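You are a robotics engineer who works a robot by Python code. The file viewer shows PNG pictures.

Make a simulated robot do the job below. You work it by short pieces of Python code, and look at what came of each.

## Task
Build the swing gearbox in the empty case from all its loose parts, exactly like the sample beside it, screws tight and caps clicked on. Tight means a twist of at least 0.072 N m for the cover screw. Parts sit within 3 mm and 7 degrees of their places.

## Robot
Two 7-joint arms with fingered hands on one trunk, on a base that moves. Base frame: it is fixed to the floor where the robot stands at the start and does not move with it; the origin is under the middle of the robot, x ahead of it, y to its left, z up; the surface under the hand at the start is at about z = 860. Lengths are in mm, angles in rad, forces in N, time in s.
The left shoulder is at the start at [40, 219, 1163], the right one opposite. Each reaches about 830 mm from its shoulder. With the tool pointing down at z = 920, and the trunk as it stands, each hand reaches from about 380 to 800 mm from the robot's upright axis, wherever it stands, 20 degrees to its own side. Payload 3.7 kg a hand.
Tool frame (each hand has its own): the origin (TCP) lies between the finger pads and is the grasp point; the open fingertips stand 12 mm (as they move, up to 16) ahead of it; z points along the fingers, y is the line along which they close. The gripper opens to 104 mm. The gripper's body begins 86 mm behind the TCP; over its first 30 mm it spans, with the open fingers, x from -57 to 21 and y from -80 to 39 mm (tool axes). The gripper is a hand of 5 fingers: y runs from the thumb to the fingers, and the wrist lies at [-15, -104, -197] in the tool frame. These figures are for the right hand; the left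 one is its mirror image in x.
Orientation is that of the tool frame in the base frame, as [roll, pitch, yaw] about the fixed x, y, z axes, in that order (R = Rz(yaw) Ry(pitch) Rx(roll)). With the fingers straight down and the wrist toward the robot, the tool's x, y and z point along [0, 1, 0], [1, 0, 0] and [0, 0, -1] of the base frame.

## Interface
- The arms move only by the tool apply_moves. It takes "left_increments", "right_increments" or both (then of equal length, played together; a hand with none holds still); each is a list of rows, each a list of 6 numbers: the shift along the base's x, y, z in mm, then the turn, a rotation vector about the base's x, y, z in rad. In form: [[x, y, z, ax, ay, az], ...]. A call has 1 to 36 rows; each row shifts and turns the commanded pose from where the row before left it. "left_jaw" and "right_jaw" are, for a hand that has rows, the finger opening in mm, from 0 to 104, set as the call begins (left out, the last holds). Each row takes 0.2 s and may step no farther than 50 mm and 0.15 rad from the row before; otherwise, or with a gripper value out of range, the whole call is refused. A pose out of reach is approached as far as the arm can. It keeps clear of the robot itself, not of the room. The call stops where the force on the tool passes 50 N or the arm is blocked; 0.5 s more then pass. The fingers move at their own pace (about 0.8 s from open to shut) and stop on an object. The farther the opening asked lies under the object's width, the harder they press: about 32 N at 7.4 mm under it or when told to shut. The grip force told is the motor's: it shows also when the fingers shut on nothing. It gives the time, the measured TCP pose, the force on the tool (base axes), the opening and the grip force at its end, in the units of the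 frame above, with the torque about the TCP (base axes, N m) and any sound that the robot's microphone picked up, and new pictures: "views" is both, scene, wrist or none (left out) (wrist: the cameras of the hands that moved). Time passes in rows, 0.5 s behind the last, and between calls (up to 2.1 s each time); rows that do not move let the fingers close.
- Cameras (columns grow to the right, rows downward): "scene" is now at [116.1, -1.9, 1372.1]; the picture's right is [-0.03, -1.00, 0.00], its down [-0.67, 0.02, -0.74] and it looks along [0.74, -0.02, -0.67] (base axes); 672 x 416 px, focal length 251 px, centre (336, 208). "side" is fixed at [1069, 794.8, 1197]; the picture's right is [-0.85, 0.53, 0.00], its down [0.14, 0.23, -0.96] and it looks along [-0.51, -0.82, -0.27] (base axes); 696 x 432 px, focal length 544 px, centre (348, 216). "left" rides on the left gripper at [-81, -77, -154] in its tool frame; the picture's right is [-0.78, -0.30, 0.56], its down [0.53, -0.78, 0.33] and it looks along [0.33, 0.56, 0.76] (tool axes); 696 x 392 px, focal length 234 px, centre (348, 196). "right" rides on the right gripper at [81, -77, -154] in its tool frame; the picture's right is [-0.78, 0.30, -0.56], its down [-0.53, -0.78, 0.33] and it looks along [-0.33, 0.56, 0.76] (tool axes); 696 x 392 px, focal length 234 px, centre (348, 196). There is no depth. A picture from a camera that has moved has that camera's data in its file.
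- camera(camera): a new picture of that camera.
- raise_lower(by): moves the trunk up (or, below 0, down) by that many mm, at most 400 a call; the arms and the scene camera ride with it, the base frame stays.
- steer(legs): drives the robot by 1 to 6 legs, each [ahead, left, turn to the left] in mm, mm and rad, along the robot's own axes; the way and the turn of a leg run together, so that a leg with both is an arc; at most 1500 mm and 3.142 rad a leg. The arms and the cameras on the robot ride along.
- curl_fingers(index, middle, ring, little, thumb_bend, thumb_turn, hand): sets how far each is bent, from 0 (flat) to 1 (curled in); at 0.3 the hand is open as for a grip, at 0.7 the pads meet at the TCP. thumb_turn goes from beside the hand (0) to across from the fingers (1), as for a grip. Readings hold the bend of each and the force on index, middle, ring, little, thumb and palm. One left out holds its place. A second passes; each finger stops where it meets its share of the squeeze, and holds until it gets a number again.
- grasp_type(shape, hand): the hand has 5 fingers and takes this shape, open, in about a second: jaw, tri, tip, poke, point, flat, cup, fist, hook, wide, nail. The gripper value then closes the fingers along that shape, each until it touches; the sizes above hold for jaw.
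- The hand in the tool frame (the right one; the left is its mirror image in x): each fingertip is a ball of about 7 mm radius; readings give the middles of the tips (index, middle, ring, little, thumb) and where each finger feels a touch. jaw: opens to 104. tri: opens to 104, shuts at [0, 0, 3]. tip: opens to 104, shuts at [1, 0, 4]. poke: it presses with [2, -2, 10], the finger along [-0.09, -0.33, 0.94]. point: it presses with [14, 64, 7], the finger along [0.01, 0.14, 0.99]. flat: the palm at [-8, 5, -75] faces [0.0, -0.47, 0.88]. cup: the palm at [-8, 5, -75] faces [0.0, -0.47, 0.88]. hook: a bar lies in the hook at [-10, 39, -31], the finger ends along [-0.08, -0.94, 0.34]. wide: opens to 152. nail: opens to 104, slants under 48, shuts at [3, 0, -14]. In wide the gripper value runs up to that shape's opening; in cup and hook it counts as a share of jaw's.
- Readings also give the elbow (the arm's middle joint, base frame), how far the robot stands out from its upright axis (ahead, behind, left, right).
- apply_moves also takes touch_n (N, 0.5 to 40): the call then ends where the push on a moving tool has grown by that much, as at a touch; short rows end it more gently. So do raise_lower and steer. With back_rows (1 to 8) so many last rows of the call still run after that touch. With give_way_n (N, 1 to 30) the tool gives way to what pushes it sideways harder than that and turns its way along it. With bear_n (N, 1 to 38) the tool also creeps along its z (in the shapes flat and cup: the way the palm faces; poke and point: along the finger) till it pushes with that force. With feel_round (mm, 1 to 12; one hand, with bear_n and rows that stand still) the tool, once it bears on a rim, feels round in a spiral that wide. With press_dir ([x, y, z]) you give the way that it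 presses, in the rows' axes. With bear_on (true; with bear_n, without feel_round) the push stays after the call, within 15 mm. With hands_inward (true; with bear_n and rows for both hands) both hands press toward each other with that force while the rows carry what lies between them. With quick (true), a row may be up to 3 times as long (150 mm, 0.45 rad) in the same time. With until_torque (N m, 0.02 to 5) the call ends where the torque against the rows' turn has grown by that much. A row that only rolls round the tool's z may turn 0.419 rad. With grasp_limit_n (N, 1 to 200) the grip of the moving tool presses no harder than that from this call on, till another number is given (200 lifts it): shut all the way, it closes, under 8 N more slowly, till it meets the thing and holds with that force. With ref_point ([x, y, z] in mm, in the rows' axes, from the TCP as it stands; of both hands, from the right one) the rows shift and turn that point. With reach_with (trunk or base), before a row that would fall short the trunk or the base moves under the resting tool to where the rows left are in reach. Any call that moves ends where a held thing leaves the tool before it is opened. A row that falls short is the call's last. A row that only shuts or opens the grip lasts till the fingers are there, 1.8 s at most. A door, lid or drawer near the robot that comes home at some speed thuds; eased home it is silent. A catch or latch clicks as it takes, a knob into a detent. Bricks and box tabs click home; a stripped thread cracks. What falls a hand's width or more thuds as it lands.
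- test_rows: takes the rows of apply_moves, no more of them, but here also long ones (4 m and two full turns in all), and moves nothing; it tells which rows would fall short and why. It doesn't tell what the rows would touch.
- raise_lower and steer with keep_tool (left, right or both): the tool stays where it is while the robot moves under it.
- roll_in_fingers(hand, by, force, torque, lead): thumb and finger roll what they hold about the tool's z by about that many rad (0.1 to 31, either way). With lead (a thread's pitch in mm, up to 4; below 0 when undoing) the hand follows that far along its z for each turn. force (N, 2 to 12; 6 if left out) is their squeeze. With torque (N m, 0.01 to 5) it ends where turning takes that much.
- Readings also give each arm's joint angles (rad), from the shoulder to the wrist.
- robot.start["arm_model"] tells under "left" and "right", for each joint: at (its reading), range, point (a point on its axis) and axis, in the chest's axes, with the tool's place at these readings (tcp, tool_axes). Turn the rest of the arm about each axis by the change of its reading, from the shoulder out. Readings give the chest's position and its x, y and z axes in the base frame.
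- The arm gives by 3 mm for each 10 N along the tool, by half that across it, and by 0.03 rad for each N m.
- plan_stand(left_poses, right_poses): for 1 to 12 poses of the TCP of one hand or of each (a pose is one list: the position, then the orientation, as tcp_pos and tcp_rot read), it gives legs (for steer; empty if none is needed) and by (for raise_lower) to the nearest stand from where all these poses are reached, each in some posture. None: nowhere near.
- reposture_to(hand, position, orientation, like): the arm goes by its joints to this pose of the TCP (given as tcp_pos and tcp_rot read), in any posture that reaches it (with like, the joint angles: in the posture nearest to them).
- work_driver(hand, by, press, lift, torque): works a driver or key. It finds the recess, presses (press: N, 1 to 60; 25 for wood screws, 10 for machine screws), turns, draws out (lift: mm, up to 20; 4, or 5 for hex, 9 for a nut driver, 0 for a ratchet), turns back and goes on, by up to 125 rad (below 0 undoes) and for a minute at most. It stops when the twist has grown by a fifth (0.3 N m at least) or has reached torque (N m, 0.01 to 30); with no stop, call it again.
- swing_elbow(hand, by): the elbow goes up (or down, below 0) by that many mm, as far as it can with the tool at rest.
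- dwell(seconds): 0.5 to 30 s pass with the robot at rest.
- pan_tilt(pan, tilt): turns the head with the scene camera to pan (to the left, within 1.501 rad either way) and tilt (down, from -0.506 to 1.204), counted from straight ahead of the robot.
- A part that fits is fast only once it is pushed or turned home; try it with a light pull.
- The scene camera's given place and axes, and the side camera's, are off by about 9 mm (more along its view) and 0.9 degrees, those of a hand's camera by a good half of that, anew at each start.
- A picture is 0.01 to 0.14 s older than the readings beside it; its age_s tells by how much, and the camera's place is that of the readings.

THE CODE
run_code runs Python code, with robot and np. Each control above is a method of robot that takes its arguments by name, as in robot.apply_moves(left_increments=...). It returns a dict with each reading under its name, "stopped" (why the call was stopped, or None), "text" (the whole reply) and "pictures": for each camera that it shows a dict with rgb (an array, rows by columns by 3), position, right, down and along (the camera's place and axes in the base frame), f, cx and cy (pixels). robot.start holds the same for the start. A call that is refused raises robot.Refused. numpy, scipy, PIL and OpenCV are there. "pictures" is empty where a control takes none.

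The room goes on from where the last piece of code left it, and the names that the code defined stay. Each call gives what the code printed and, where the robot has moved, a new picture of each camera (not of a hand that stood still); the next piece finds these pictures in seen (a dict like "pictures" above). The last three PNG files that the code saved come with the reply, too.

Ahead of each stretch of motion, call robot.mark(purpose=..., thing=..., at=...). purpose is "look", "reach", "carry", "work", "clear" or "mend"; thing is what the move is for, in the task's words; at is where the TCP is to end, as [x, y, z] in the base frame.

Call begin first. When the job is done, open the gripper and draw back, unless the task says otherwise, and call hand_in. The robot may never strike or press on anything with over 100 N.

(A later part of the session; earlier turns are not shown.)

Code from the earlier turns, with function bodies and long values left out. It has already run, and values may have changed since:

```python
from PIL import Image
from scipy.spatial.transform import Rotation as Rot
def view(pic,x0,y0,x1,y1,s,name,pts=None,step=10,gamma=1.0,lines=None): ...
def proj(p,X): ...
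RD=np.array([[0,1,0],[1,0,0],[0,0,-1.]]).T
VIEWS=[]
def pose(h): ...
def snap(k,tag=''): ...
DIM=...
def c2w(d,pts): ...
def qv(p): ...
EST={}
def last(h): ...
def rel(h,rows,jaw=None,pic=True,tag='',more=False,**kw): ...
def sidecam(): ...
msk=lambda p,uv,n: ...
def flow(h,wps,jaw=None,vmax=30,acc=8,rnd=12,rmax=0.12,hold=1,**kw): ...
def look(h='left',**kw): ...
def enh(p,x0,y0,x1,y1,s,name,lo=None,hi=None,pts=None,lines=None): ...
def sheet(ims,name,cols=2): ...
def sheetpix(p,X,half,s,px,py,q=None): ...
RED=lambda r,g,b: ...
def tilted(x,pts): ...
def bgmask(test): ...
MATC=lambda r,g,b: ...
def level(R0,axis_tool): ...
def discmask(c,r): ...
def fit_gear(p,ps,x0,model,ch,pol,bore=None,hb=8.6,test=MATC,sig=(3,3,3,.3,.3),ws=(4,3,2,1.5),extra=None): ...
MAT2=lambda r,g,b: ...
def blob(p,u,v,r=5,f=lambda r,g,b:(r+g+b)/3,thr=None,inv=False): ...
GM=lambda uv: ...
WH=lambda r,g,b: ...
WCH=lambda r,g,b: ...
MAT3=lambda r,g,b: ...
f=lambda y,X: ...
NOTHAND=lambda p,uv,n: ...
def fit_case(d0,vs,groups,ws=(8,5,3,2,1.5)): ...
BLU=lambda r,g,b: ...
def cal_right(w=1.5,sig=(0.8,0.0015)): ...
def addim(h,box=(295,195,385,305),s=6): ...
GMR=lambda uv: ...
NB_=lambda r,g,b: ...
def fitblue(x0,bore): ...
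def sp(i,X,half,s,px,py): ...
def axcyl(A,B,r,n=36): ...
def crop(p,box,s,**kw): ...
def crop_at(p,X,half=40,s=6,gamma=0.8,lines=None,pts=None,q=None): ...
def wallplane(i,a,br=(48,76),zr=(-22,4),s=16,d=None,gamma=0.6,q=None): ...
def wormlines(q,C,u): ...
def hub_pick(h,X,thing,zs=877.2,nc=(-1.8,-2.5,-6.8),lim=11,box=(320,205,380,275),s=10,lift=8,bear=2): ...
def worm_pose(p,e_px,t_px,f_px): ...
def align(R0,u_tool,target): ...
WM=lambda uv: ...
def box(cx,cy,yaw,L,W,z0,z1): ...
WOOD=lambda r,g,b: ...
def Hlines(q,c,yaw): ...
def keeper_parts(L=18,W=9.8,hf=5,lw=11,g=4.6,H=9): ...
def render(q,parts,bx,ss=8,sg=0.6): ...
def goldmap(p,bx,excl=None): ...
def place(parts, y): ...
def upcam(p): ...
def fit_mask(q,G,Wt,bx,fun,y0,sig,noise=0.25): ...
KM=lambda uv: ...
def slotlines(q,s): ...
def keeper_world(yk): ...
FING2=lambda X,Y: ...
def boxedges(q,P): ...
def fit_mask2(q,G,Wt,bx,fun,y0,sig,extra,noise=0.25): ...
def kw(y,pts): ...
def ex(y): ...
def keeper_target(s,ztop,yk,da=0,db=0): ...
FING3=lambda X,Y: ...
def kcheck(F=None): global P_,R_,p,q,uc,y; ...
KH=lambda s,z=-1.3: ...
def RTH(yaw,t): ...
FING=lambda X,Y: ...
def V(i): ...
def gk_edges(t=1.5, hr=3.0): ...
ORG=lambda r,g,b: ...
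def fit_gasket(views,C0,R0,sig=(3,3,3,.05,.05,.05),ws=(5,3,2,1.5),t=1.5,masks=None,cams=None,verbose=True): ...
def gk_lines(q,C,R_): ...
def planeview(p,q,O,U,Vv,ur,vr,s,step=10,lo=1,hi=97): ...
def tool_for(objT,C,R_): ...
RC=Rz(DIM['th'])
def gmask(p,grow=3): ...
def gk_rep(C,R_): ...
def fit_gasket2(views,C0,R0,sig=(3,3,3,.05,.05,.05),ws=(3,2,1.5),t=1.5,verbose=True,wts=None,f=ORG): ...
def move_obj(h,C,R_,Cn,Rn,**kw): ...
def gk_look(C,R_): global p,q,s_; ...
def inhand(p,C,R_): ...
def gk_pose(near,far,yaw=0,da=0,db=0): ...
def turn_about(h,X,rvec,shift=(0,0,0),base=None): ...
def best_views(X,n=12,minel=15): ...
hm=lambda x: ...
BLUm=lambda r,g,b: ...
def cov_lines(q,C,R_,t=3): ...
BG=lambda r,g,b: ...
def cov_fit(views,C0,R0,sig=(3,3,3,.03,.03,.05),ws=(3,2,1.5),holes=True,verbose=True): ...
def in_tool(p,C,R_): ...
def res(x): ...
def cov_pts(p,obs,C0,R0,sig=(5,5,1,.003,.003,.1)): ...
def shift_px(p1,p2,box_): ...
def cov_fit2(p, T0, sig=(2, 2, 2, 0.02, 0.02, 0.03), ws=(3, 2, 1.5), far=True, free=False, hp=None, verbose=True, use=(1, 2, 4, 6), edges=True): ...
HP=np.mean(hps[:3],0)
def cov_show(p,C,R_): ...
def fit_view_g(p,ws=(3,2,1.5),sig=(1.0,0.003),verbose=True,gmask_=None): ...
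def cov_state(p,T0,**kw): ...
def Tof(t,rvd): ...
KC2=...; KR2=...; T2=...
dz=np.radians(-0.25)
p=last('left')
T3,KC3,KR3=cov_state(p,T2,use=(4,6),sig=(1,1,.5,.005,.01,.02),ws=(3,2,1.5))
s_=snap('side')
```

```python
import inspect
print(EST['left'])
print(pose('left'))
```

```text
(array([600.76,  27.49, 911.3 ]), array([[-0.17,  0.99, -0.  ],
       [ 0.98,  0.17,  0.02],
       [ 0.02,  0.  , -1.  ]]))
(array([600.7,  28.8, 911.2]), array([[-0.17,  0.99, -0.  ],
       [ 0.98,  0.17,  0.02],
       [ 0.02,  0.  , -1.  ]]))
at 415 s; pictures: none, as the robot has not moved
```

```python
pl=snap('left'); ps=snap('side'); pc=snap('scene')
print(len(VIEWS))
Image.fromarray(pl['rgb']).resize((1392,784),Image.LANCZOS).save('a.png')
qs=sidecam()
im=crop_at(ps,np.array([601,27,903.]),half=70,s=9,q=qs); im.save('b.png')
Image.fromarray(pc['rgb']).resize((1344,832),Image.LANCZOS).save('c.png')
```

```text
273
at 415 s; pictures: a.png, b.png, c.png
```

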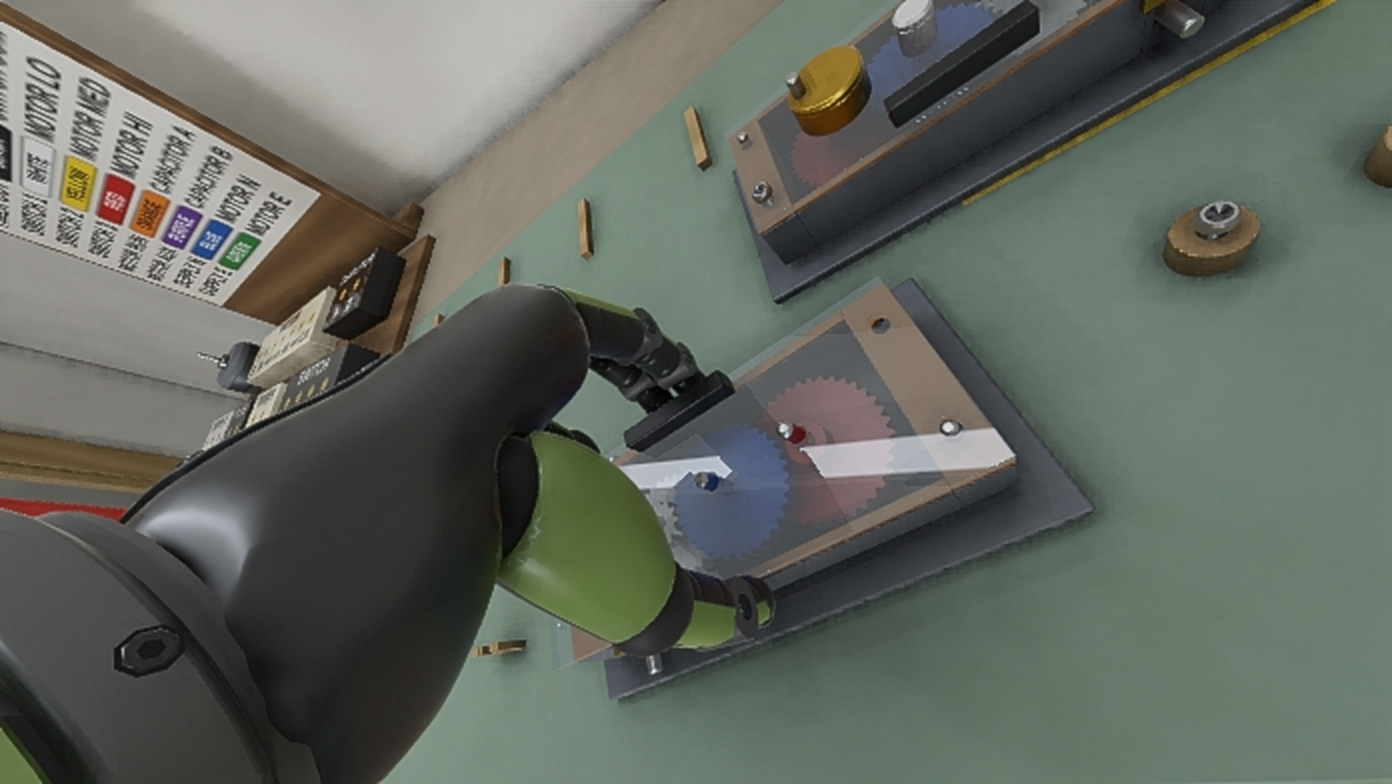

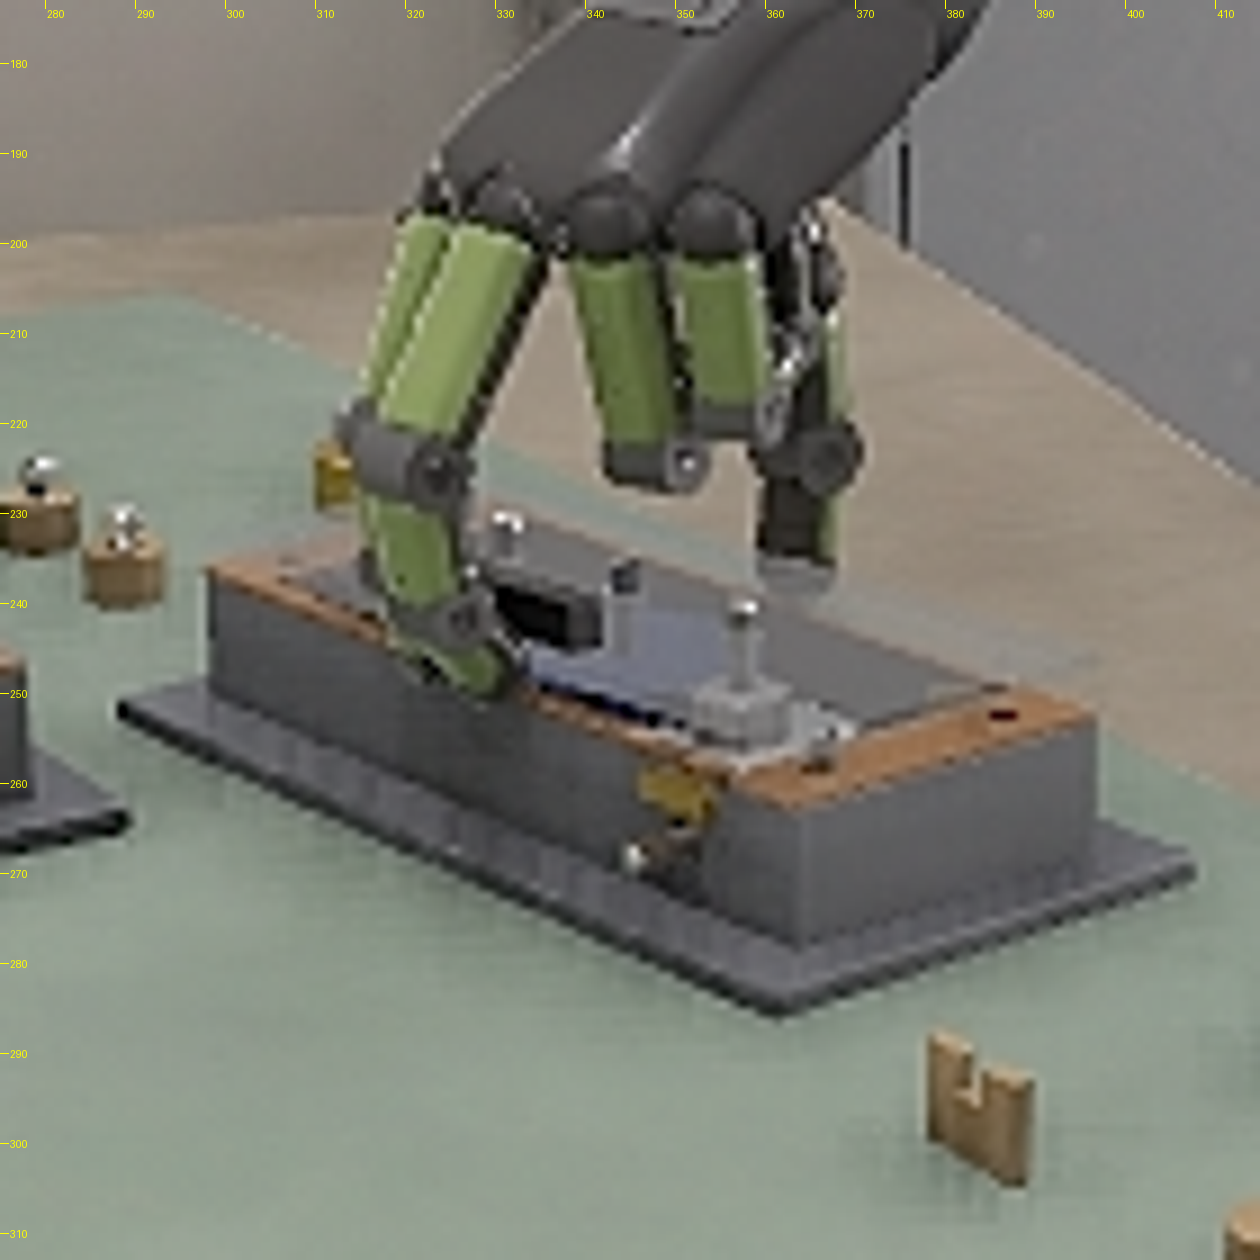

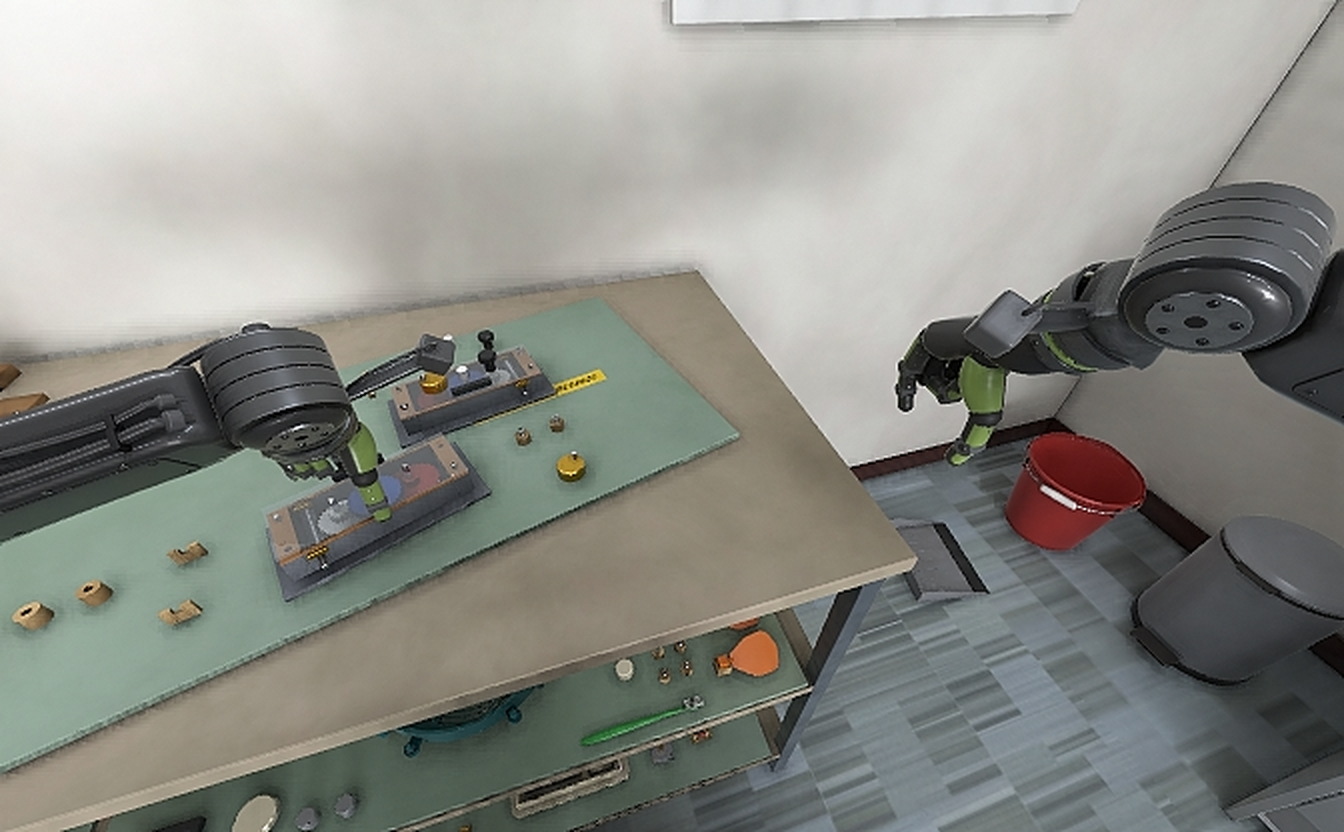

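```python
X=c2w(DIM,np.array([-22,-81,5.])).ravel()
P1,R1=turn_about('left',X,[0,0,np.radians(-0.7)],shift=(0,0,-0.5))
print(P1-EST['left'][0])
robot.mark(purpose='work',thing='cover',at=[float(v) for v in P1])
ps0=ps; pl0=pl
r=flow('left',[(P1,R1)],vmax=0.6,acc=0.5,rmax=0.006,hold=2)
pl=last('left'); ps=snap('side')
ims=[crop_at(p_,c2w(DIM,np.array([10,70,5.])).ravel(),half=30,s=11,q=qs) for p_ in (ps0,ps)]
ims+= [crop(p_,(260,290,340,360),8) for p_ in (pl0,pl)]
sheet(ims,'a.png',2)
```

```text
[ 1.02 -0.13 -0.5 ]
rows 5
left t 416.3 stop None tcp [602.   29.6 910. ] rot [1.48 0.21 8.84] F [0.2, 0.2, -0.1] M [-0.02, -0.01, 0.0] gap 68.7 grip 11.4 ff [5.9, 4.4, 0.0, 0.0, 10.4, 0.1] tips [-9.4, 40.7, 4.2] [0.1, -43.1, 3.5]
  extra {'left_mean force': [-0.33, -0.42, -0.71], 'left_touch': [[-9.1, 35.6, 3.5], [9.2, 36.7, 4.1], None, None, [-0.2, -37.7, 3.0]], 'right_mean force': [0.45, 0.09, -0.46]}
   est [601.48  28.36 910.82] [1.42 0.12 8.98] cmd [601.78  27.36 910.8 ]
at 416 s; pictures: scene, side, a.png
```

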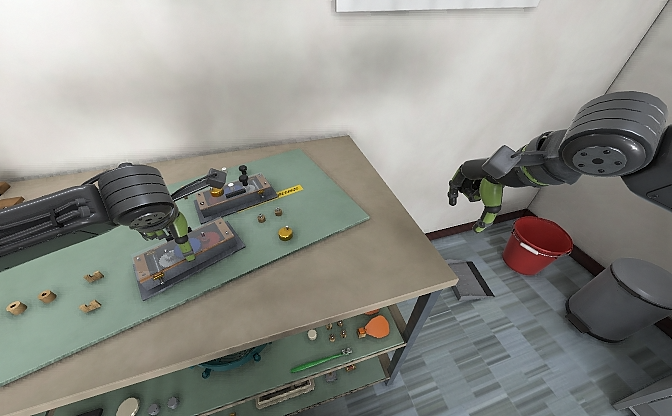

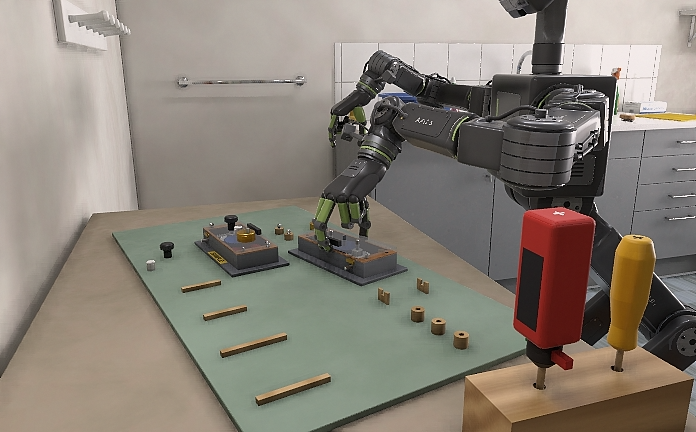

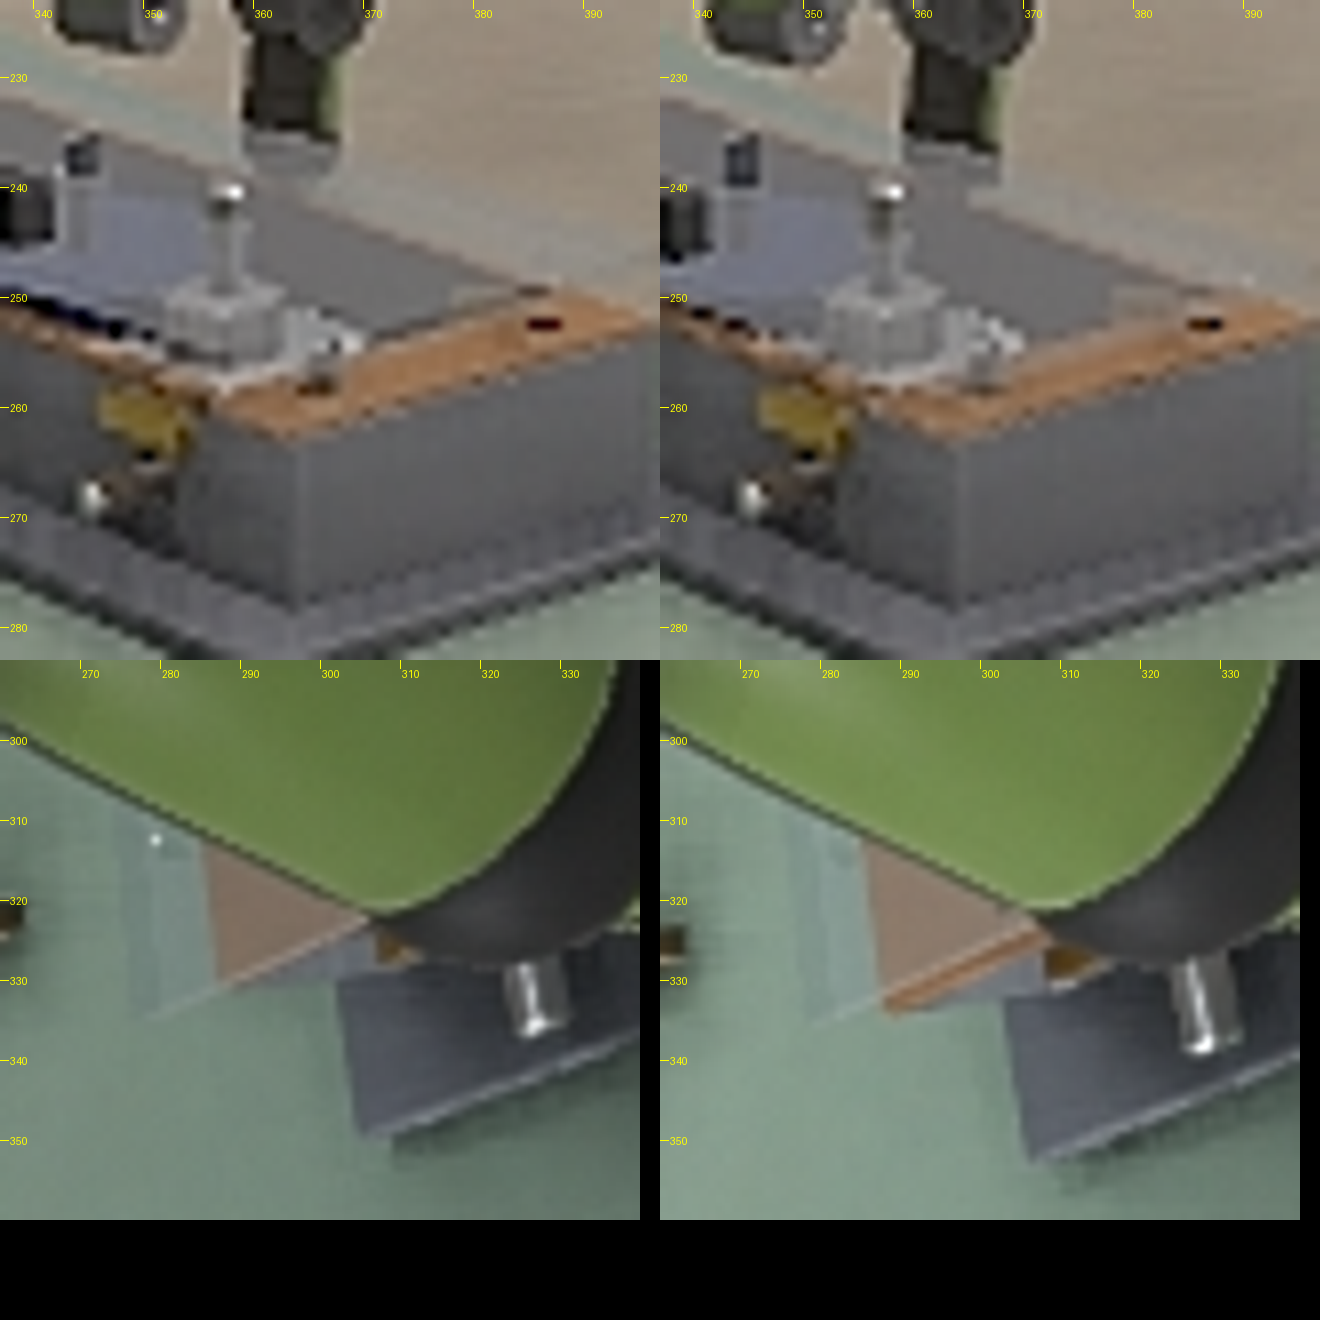

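```python
P0,R0=EST['left']
robot.mark(purpose='clear',thing='cover',at=[float(P0[0]),float(P0[1]),float(P0[2]+55)])
r=rel('left',[[0,0,0]]*3+[[0,0,4],[0,0,10],[0,0,16],[0,0,16],[0,0,9],[0,0,0]],jaw=86,grasp_limit_n=200)
pl=last('left'); ps=snap('side')
look('left',groups=['base','vert'])
Image.fromarray(pl['rgb']).resize((1392,784),Image.LANCZOS).save('a.png')
Cc=c2w(DIM,np.array([0,0,5.7])).ravel()
L=cov_lines(qs,Cc,RC,4)
ims=[crop_at(ps,np.array([601,27,903.]),half=60,s=8,q=qs,lines=l_) for l_ in (None,L[:2])]
sheet(ims,'b.png',2)
```

```text
left t 418.9 stop None tcp [603.7  29.1 966.1] rot [1.48 0.21 8.84] F [0.1, -0.2, -0.7] M [0.03, 0.02, -0.01] gap 86.9 grip 0.1 ff [0.0, 0.0, 0.0, 0.0, 0.1, 0.0] tips [-9.0, 49.9, 4.0] [-0.6, -50.3, 3.1]
   est [602.75  28.54 966.3 ] [1.46 0.15 8.93] cmd [601.48  28.36 965.82]
view 275 left n 45 med 0.23 e [-0.7  -0.66 -0.73] [ 0.01  0.92 -0.89]
fix left [602.73  27.52 966.34] [1.48 0.18 8.91]
at 419 s; pictures: scene, left, side, a.png, b.png
```

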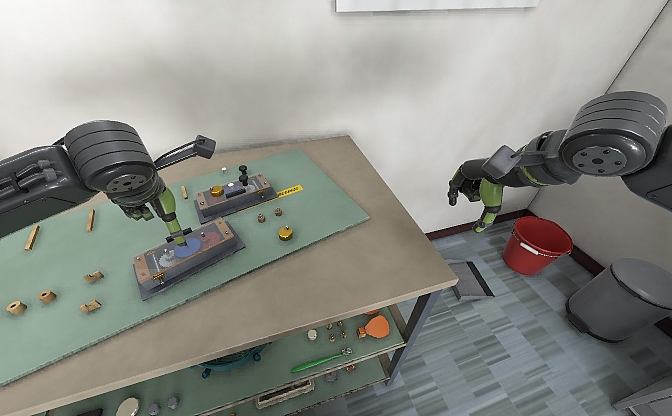

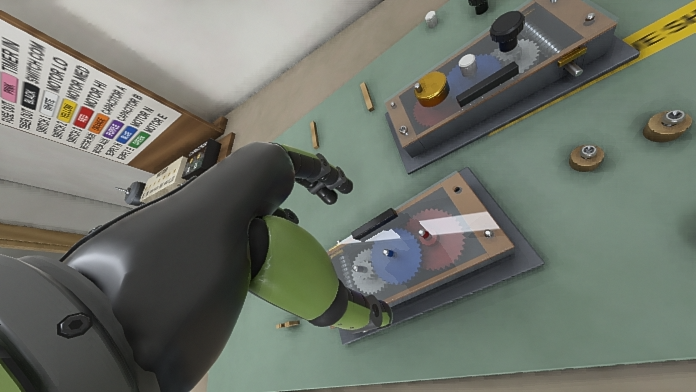

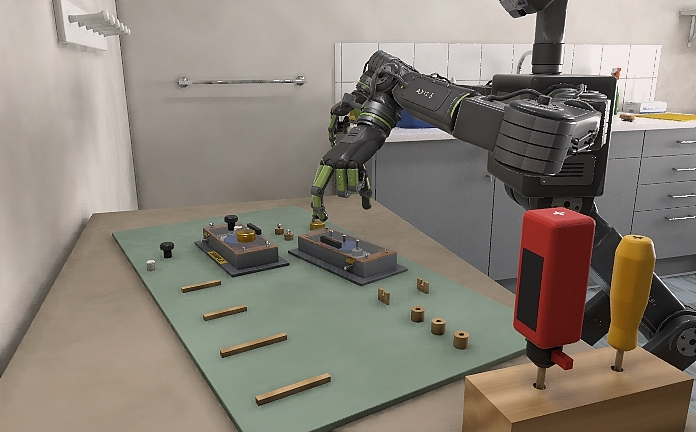

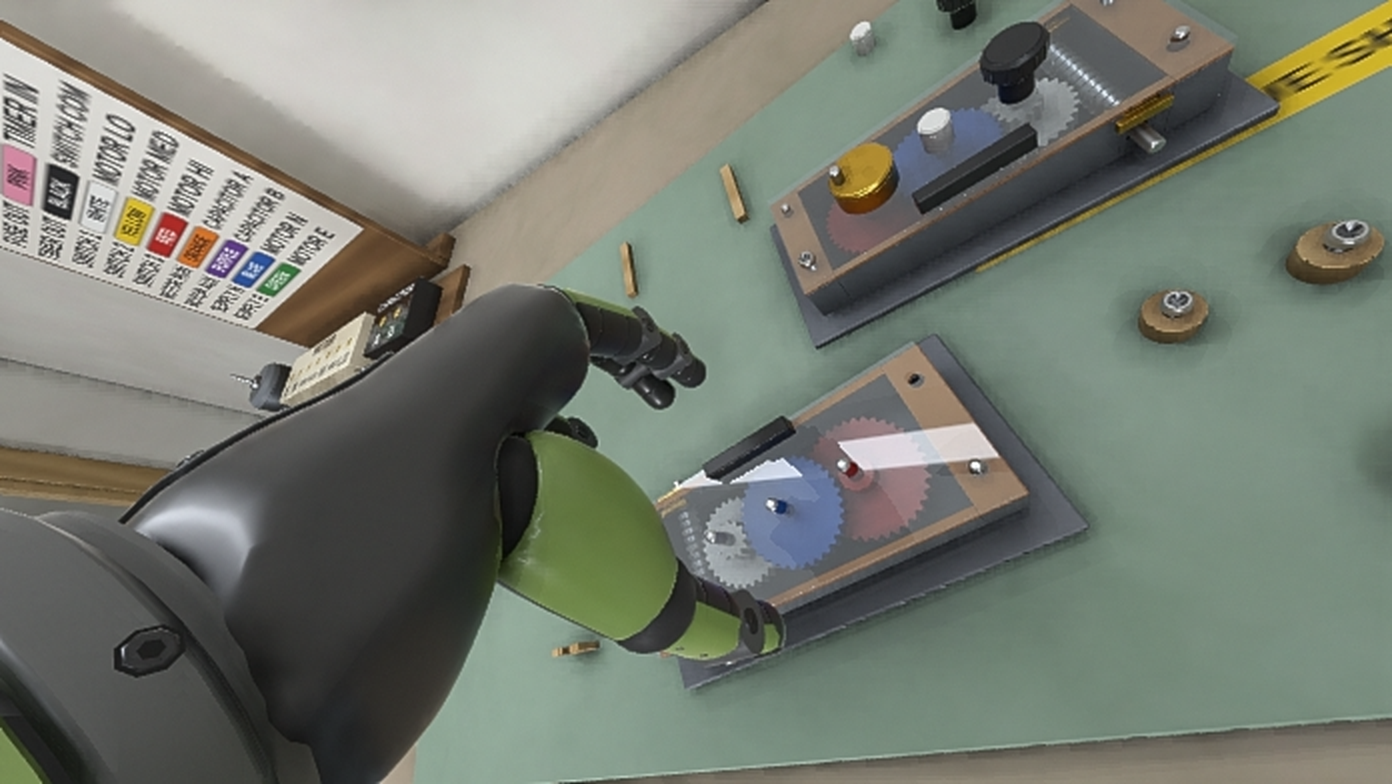

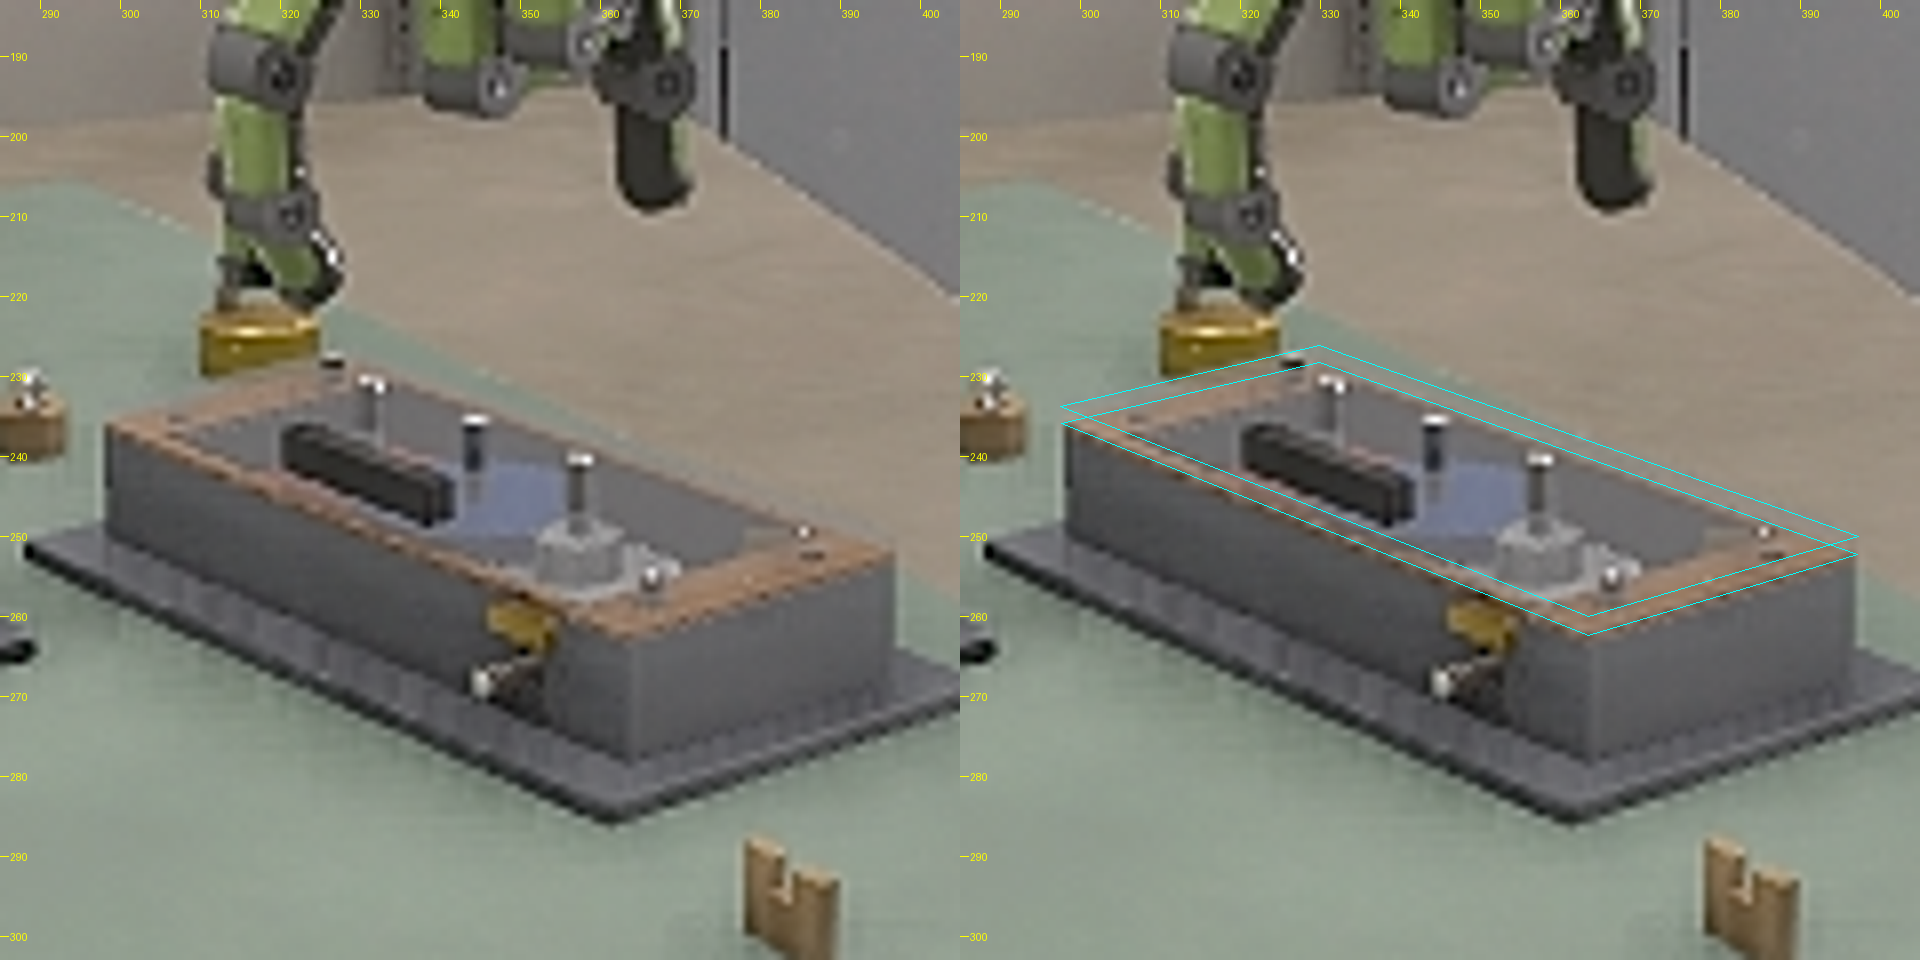

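```python
Cc=c2w(DIM,np.array([0,0,5.7])).ravel()
def hbox(q,C,R_):
    a,b,L_,W_,H_=HP[0],HP[1],HP[2],HP[3],HP[4]
    out=[]
    for z in (0,H_):
        out.append(np.array([[a+sx*L_/2,b+sy*W_/2,z] for sx,sy in ((1,1),(1,-1),(-1,-1),(-1,1),(1,1))]))
    return [proj(q,l@R_.T+C) for l in out]
print(HP)
ql=qv(pl)
ims=[crop_at(ps,c2w(DIM,np.array([31,0,10.])).ravel(),half=18,s=18,q=qs,lines=hbox(qs,Cc,RC)),
     crop_at(ps,c2w(DIM,np.array([0,81,5.])).ravel(),half=22,s=15,q=qs,gamma=1.0),
     crop_at(pl,c2w(DIM,np.array([31,0,10.])).ravel(),half=36,s=9,lines=hbox(ql,Cc,RC)+cov_lines(ql,Cc,RC,4)),
     crop_at(pl,c2w(DIM,np.array([0,-75,5.])).ravel(),half=54,s=6,lines=cov_lines(ql,Cc,RC,4)[:2])]
sheet(ims,'a.png',2)
enh(ps,340,230,405,275,20,'b.png',80,190)
enh(ps,440,190,696,432,5,'c.png',0,230)
```

```text
[31.36  0.17  7.19 49.22  9.3   3.54  3.01]
at 419 s; pictures: a.png, b.png, c.png
```

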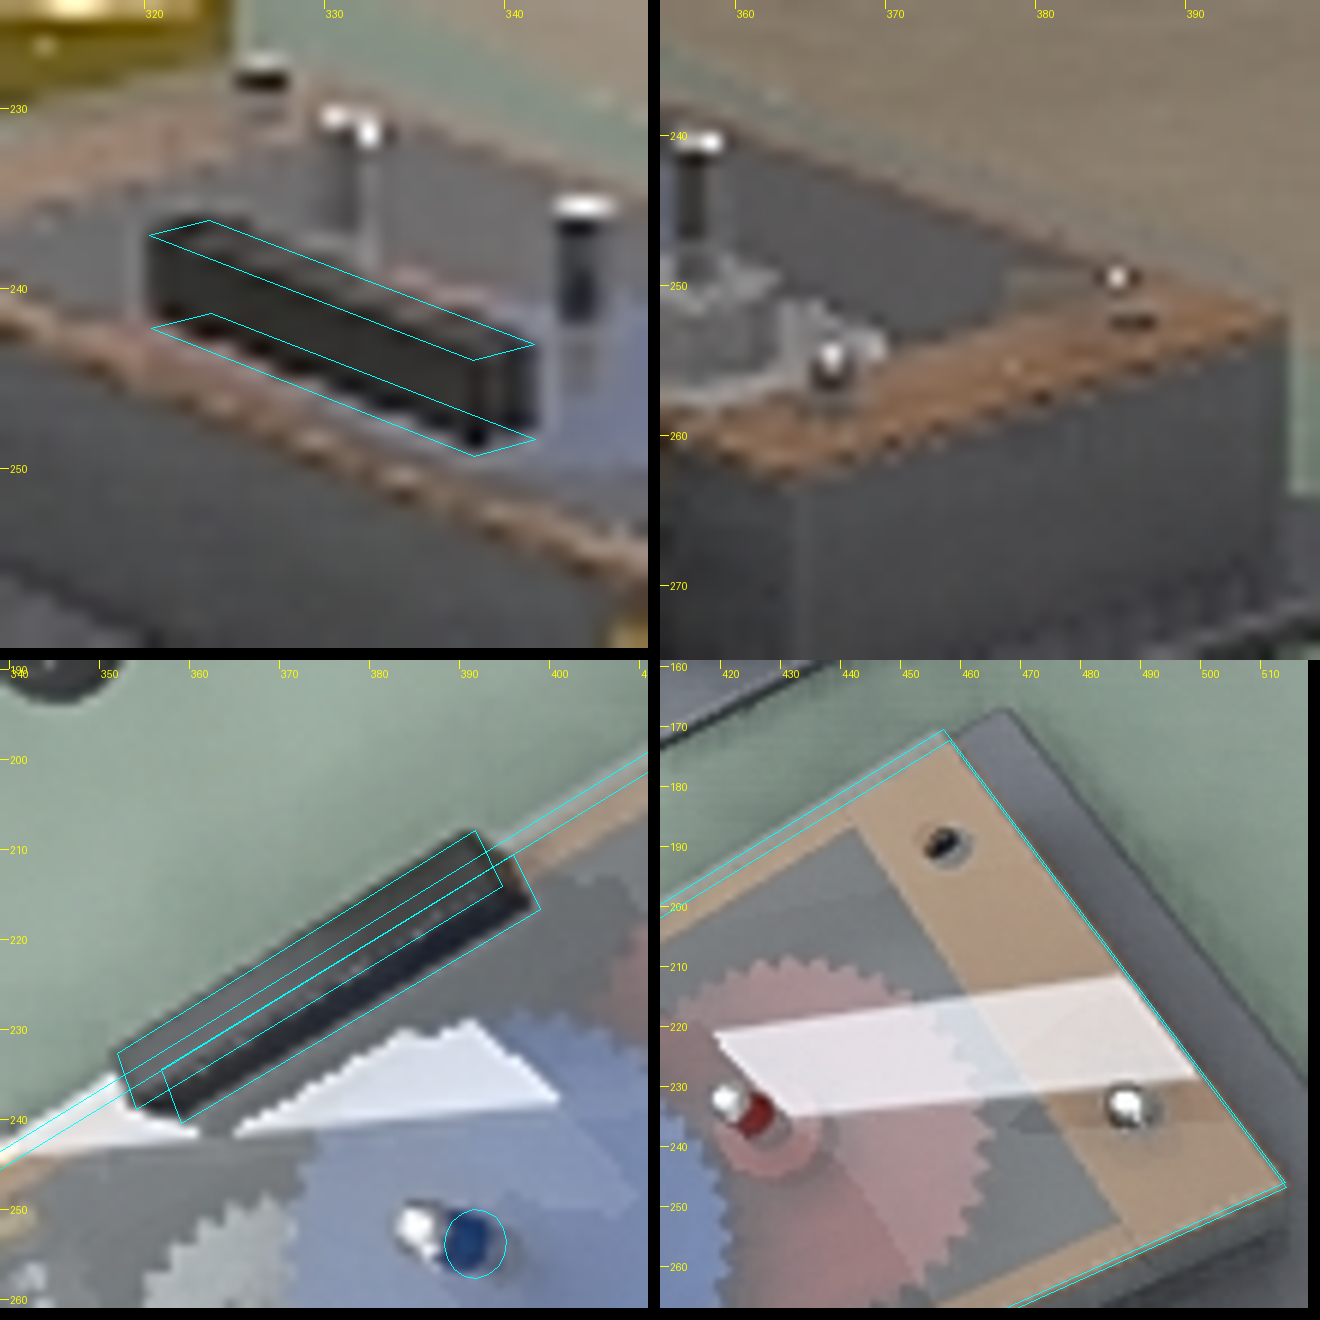

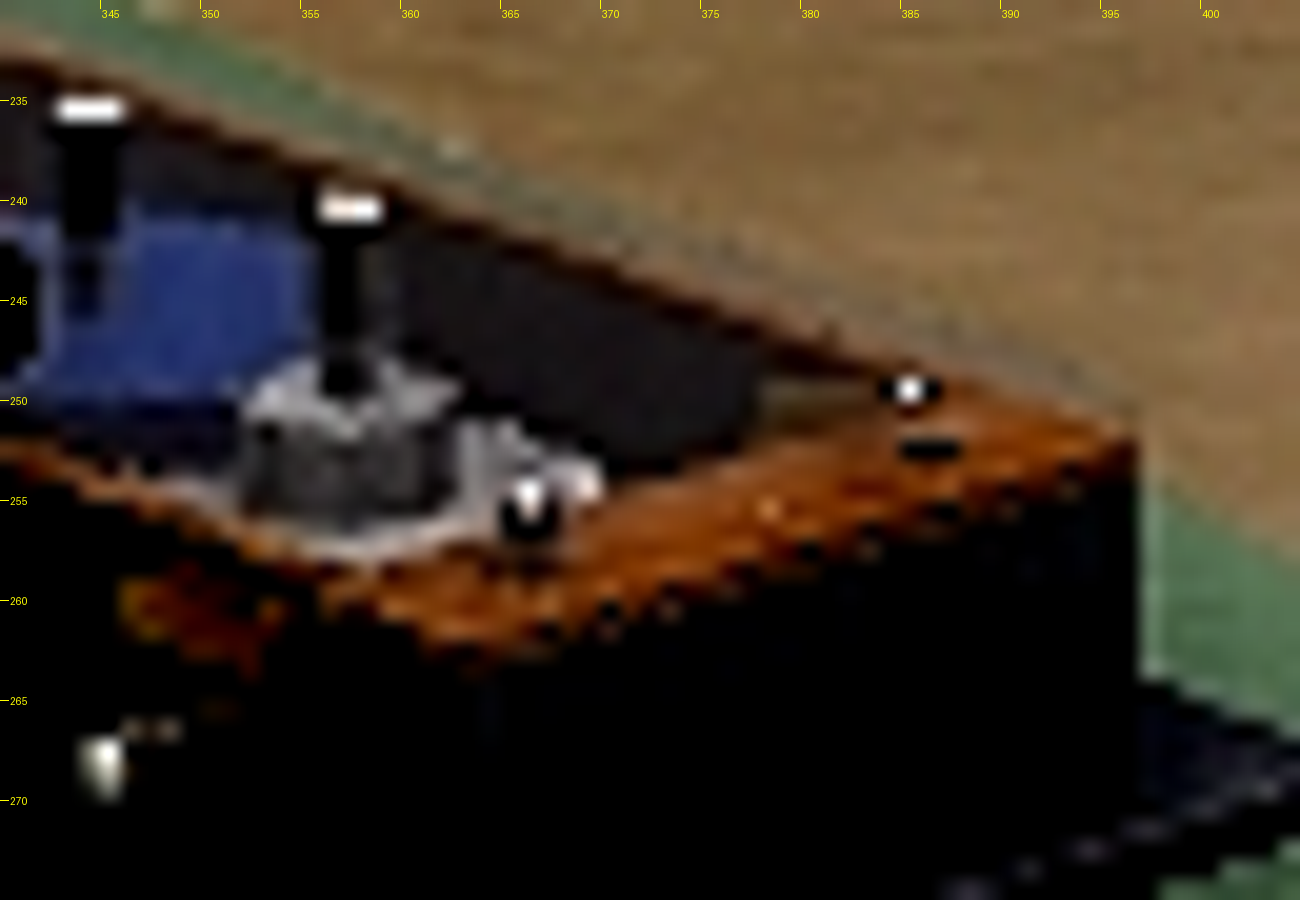

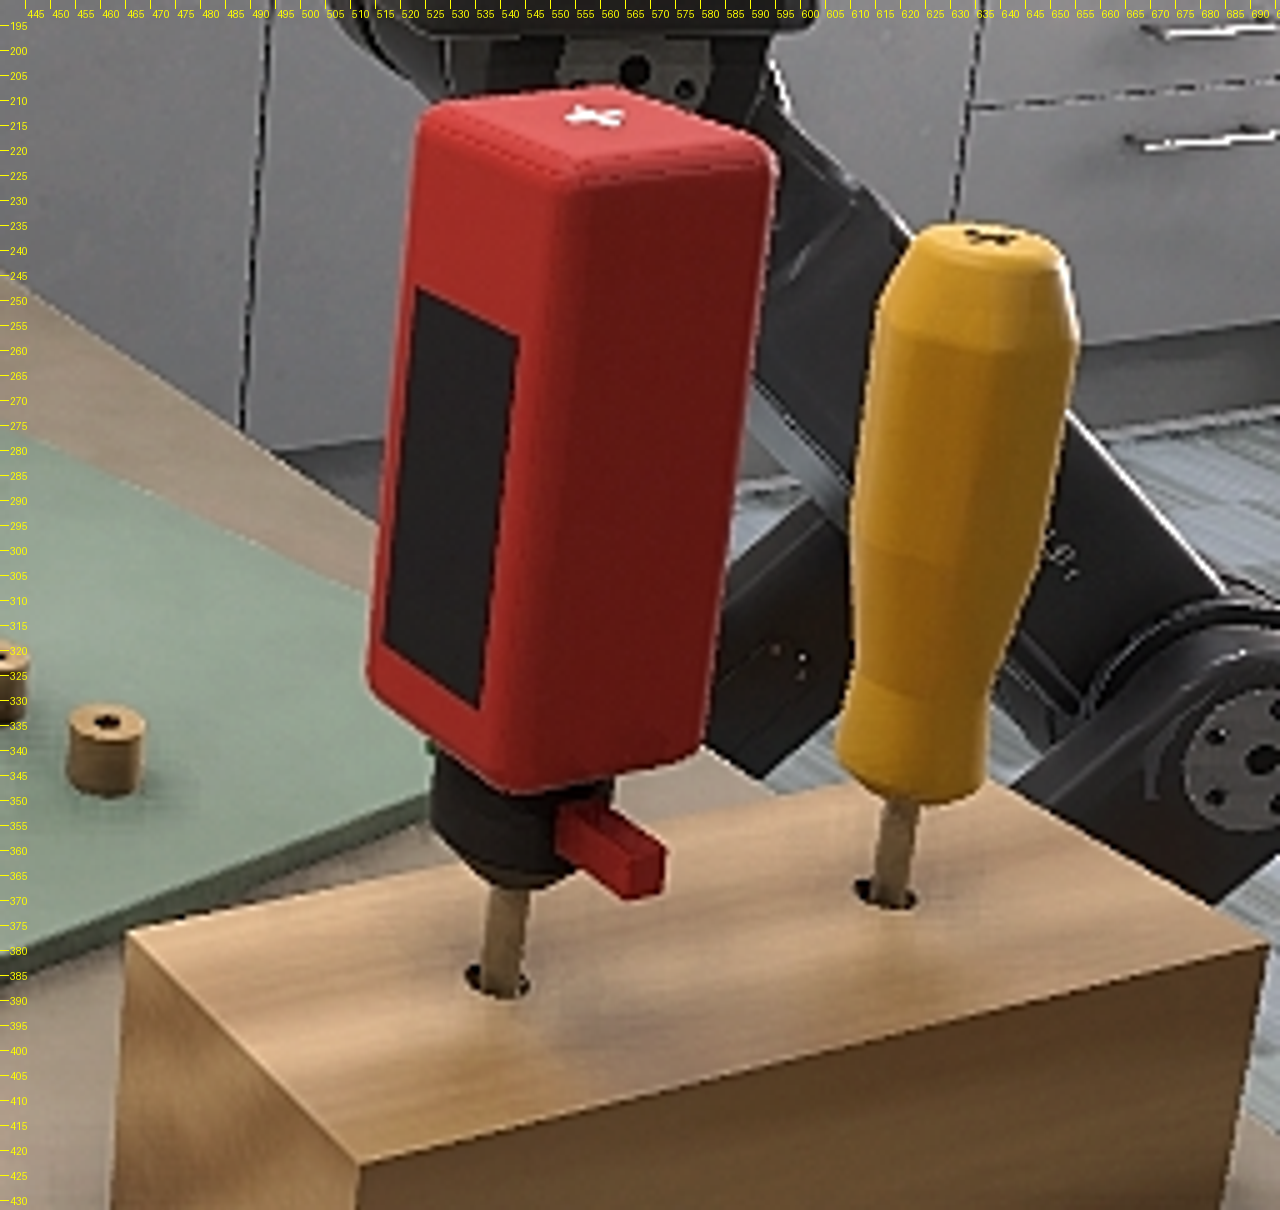

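```python
X=np.array([705,524,990.])
res=[]
for i,p in enumerate(VIEWS):
    q=qv(p)
    d=X-np.array(q['position']) if 'position' in q else None
    if d is None: print(q.keys()); break
    if d@np.array(q['along'])<50: continue
    u,v=proj(q,X)[0]; H,W=p['rgb'].shape[:2]
    if 10<u<W-10 and 10<v<H-10: res.append((i,p.get('cam'),round(q['f']/ (d@np.array(q['along'])),2),int(u),int(v),np.round(q['position']).tolist()))
res=[r_ for r_ in res if r_[1]!='side']
for r_ in sorted(res,key=lambda t:-t[2])[:30]: print(r_)
print(VIEWS[0].keys())
```

```text
(125, 'left', np.float64(1.51), 42, 301, [680.0, 262.0, 1018.0])
(126, 'left', np.float64(1.51), 42, 301, [680.0, 262.0, 1018.0])
(127, 'left', np.float64(1.45), 58, 301, [680.0, 261.0, 1025.0])
(124, 'left', np.float64(1.42), 73, 301, [680.0, 264.0, 1032.0])
(69, 'left', np.float64(1.28), 31, 300, [458.0, 322.0, 1006.0])
(70, 'left', np.float64(1.28), 31, 301, [458.0, 322.0, 1006.0])
(59, 'left', np.float64(1.24), 22, 350, [461.0, 280.0, 1015.0])
(71, 'left', np.float64(1.23), 47, 301, [457.0, 321.0, 1013.0])
(100, 'left', np.float64(1.2), 107, 242, [565.0, 283.0, 1040.0])
(101, 'left', np.float64(1.2), 107, 242, [565.0, 283.0, 1040.0])
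(56, 'left', np.float64(1.19), 44, 345, [461.0, 282.0, 1025.0])
(68, 'left', np.float64(1.19), 66, 300, [459.0, 323.0, 1024.0])
(99, 'left', np.float64(1.13), 130, 246, [566.0, 284.0, 1056.0])
(92, 'left', np.float64(1.11), 91, 262, [565.0, 242.0, 1041.0])
(93, 'left', np.float64(1.1), 92, 262, [565.0, 241.0, 1041.0])
(91, 'left', np.float64(1.06), 108, 268, [568.0, 239.0, 1053.0])
(81, 'left', np.float64(1.04), 72, 283, [565.0, 200.0, 1039.0])
(82, 'left', np.float64(1.04), 71, 283, [564.0, 199.0, 1039.0])
(80, 'left', np.float64(0.99), 92, 286, [565.0, 197.0, 1055.0])
(84, 'left', np.float64(0.97), 104, 284, [565.0, 201.0, 1063.0])
(28, 'left', np.float64(0.96), 53, 213, [491.0, 197.0, 1009.0])
(29, 'left', np.float64(0.96), 53, 213, [491.0, 198.0, 1009.0])
(30, 'left', np.float64(0.94), 67, 213, [490.0, 199.0, 1017.0])
(10, 'left', np.float64(0.92), 76, 216, [491.0, 198.0, 1028.0])
(26, 'left', np.float64(0.92), 78, 215, [491.0, 201.0, 1026.0])
(173, 'left', np.float64(0.92), 32, 324, [630.0, 82.0, 1036.0])
(11, 'left', np.float64(0.91), 81, 218, [491.0, 198.0, 1032.0])
(19, 'left', np.float64(0.91), 78, 214, [487.0, 198.0, 1029.0])
(20, 'left', np.float64(0.91), 76, 215, [488.0, 196.0, 1027.0])
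(22, 'left', np.float64(0.9), 84, 217, [489.0, 197.0, 1034.0])
dict_keys(['position', 'right', 'down', 'along', 'f', 'cx', 'cy', 'age_s', 'rgb', 'cam', 'tag', 'id'])
at 419 s; pictures: none, as the robot has not moved
```

```python
X=np.array([705,524,990.])
ims=[]
for i in (124,68,99,84,56,173):
    p=VIEWS[i]; u,v=proj(qv(p),X)[0]
    ims.append(crop(p,(int(max(0,u-90)),int(v-90),int(max(0,u-90))+200,int(v+90)),3.2,gamma=0.8))
sheet(ims,'a.png',3)
sc=[(i,[int(t) for t in proj(qv(p),X)[0]]) for i,p in enumerate(VIEWS) if p['cam']=='scene']
print(sc)
p=VIEWS[sc[0][0]]; Image.fromarray(p['rgb']).resize((1344,832),Image.LANCZOS).save('b.png')
```

```text
[(0, [134, 171]), (4, [122, 183]), (16, [108, 162]), (136, [111, 165]), (137, [270, 131]), (140, [271, 132]), (154, [-242, 302]), (272, [-244, 301])]
Traceback (most recent call last):
  File "code218", line 10, in <module>
    p=VIEWS[sc[0][0]]; Image.fromarray(p['rgb']).resize((1344,832),Image.LANCZOS).save('b.png')
                       ~~~~~~~~~~~~~~~^^^^^^^^^^
TypeError: Cannot handle this data type: (1, 1, 3), <f8
at 419 s; pictures: a.png
```

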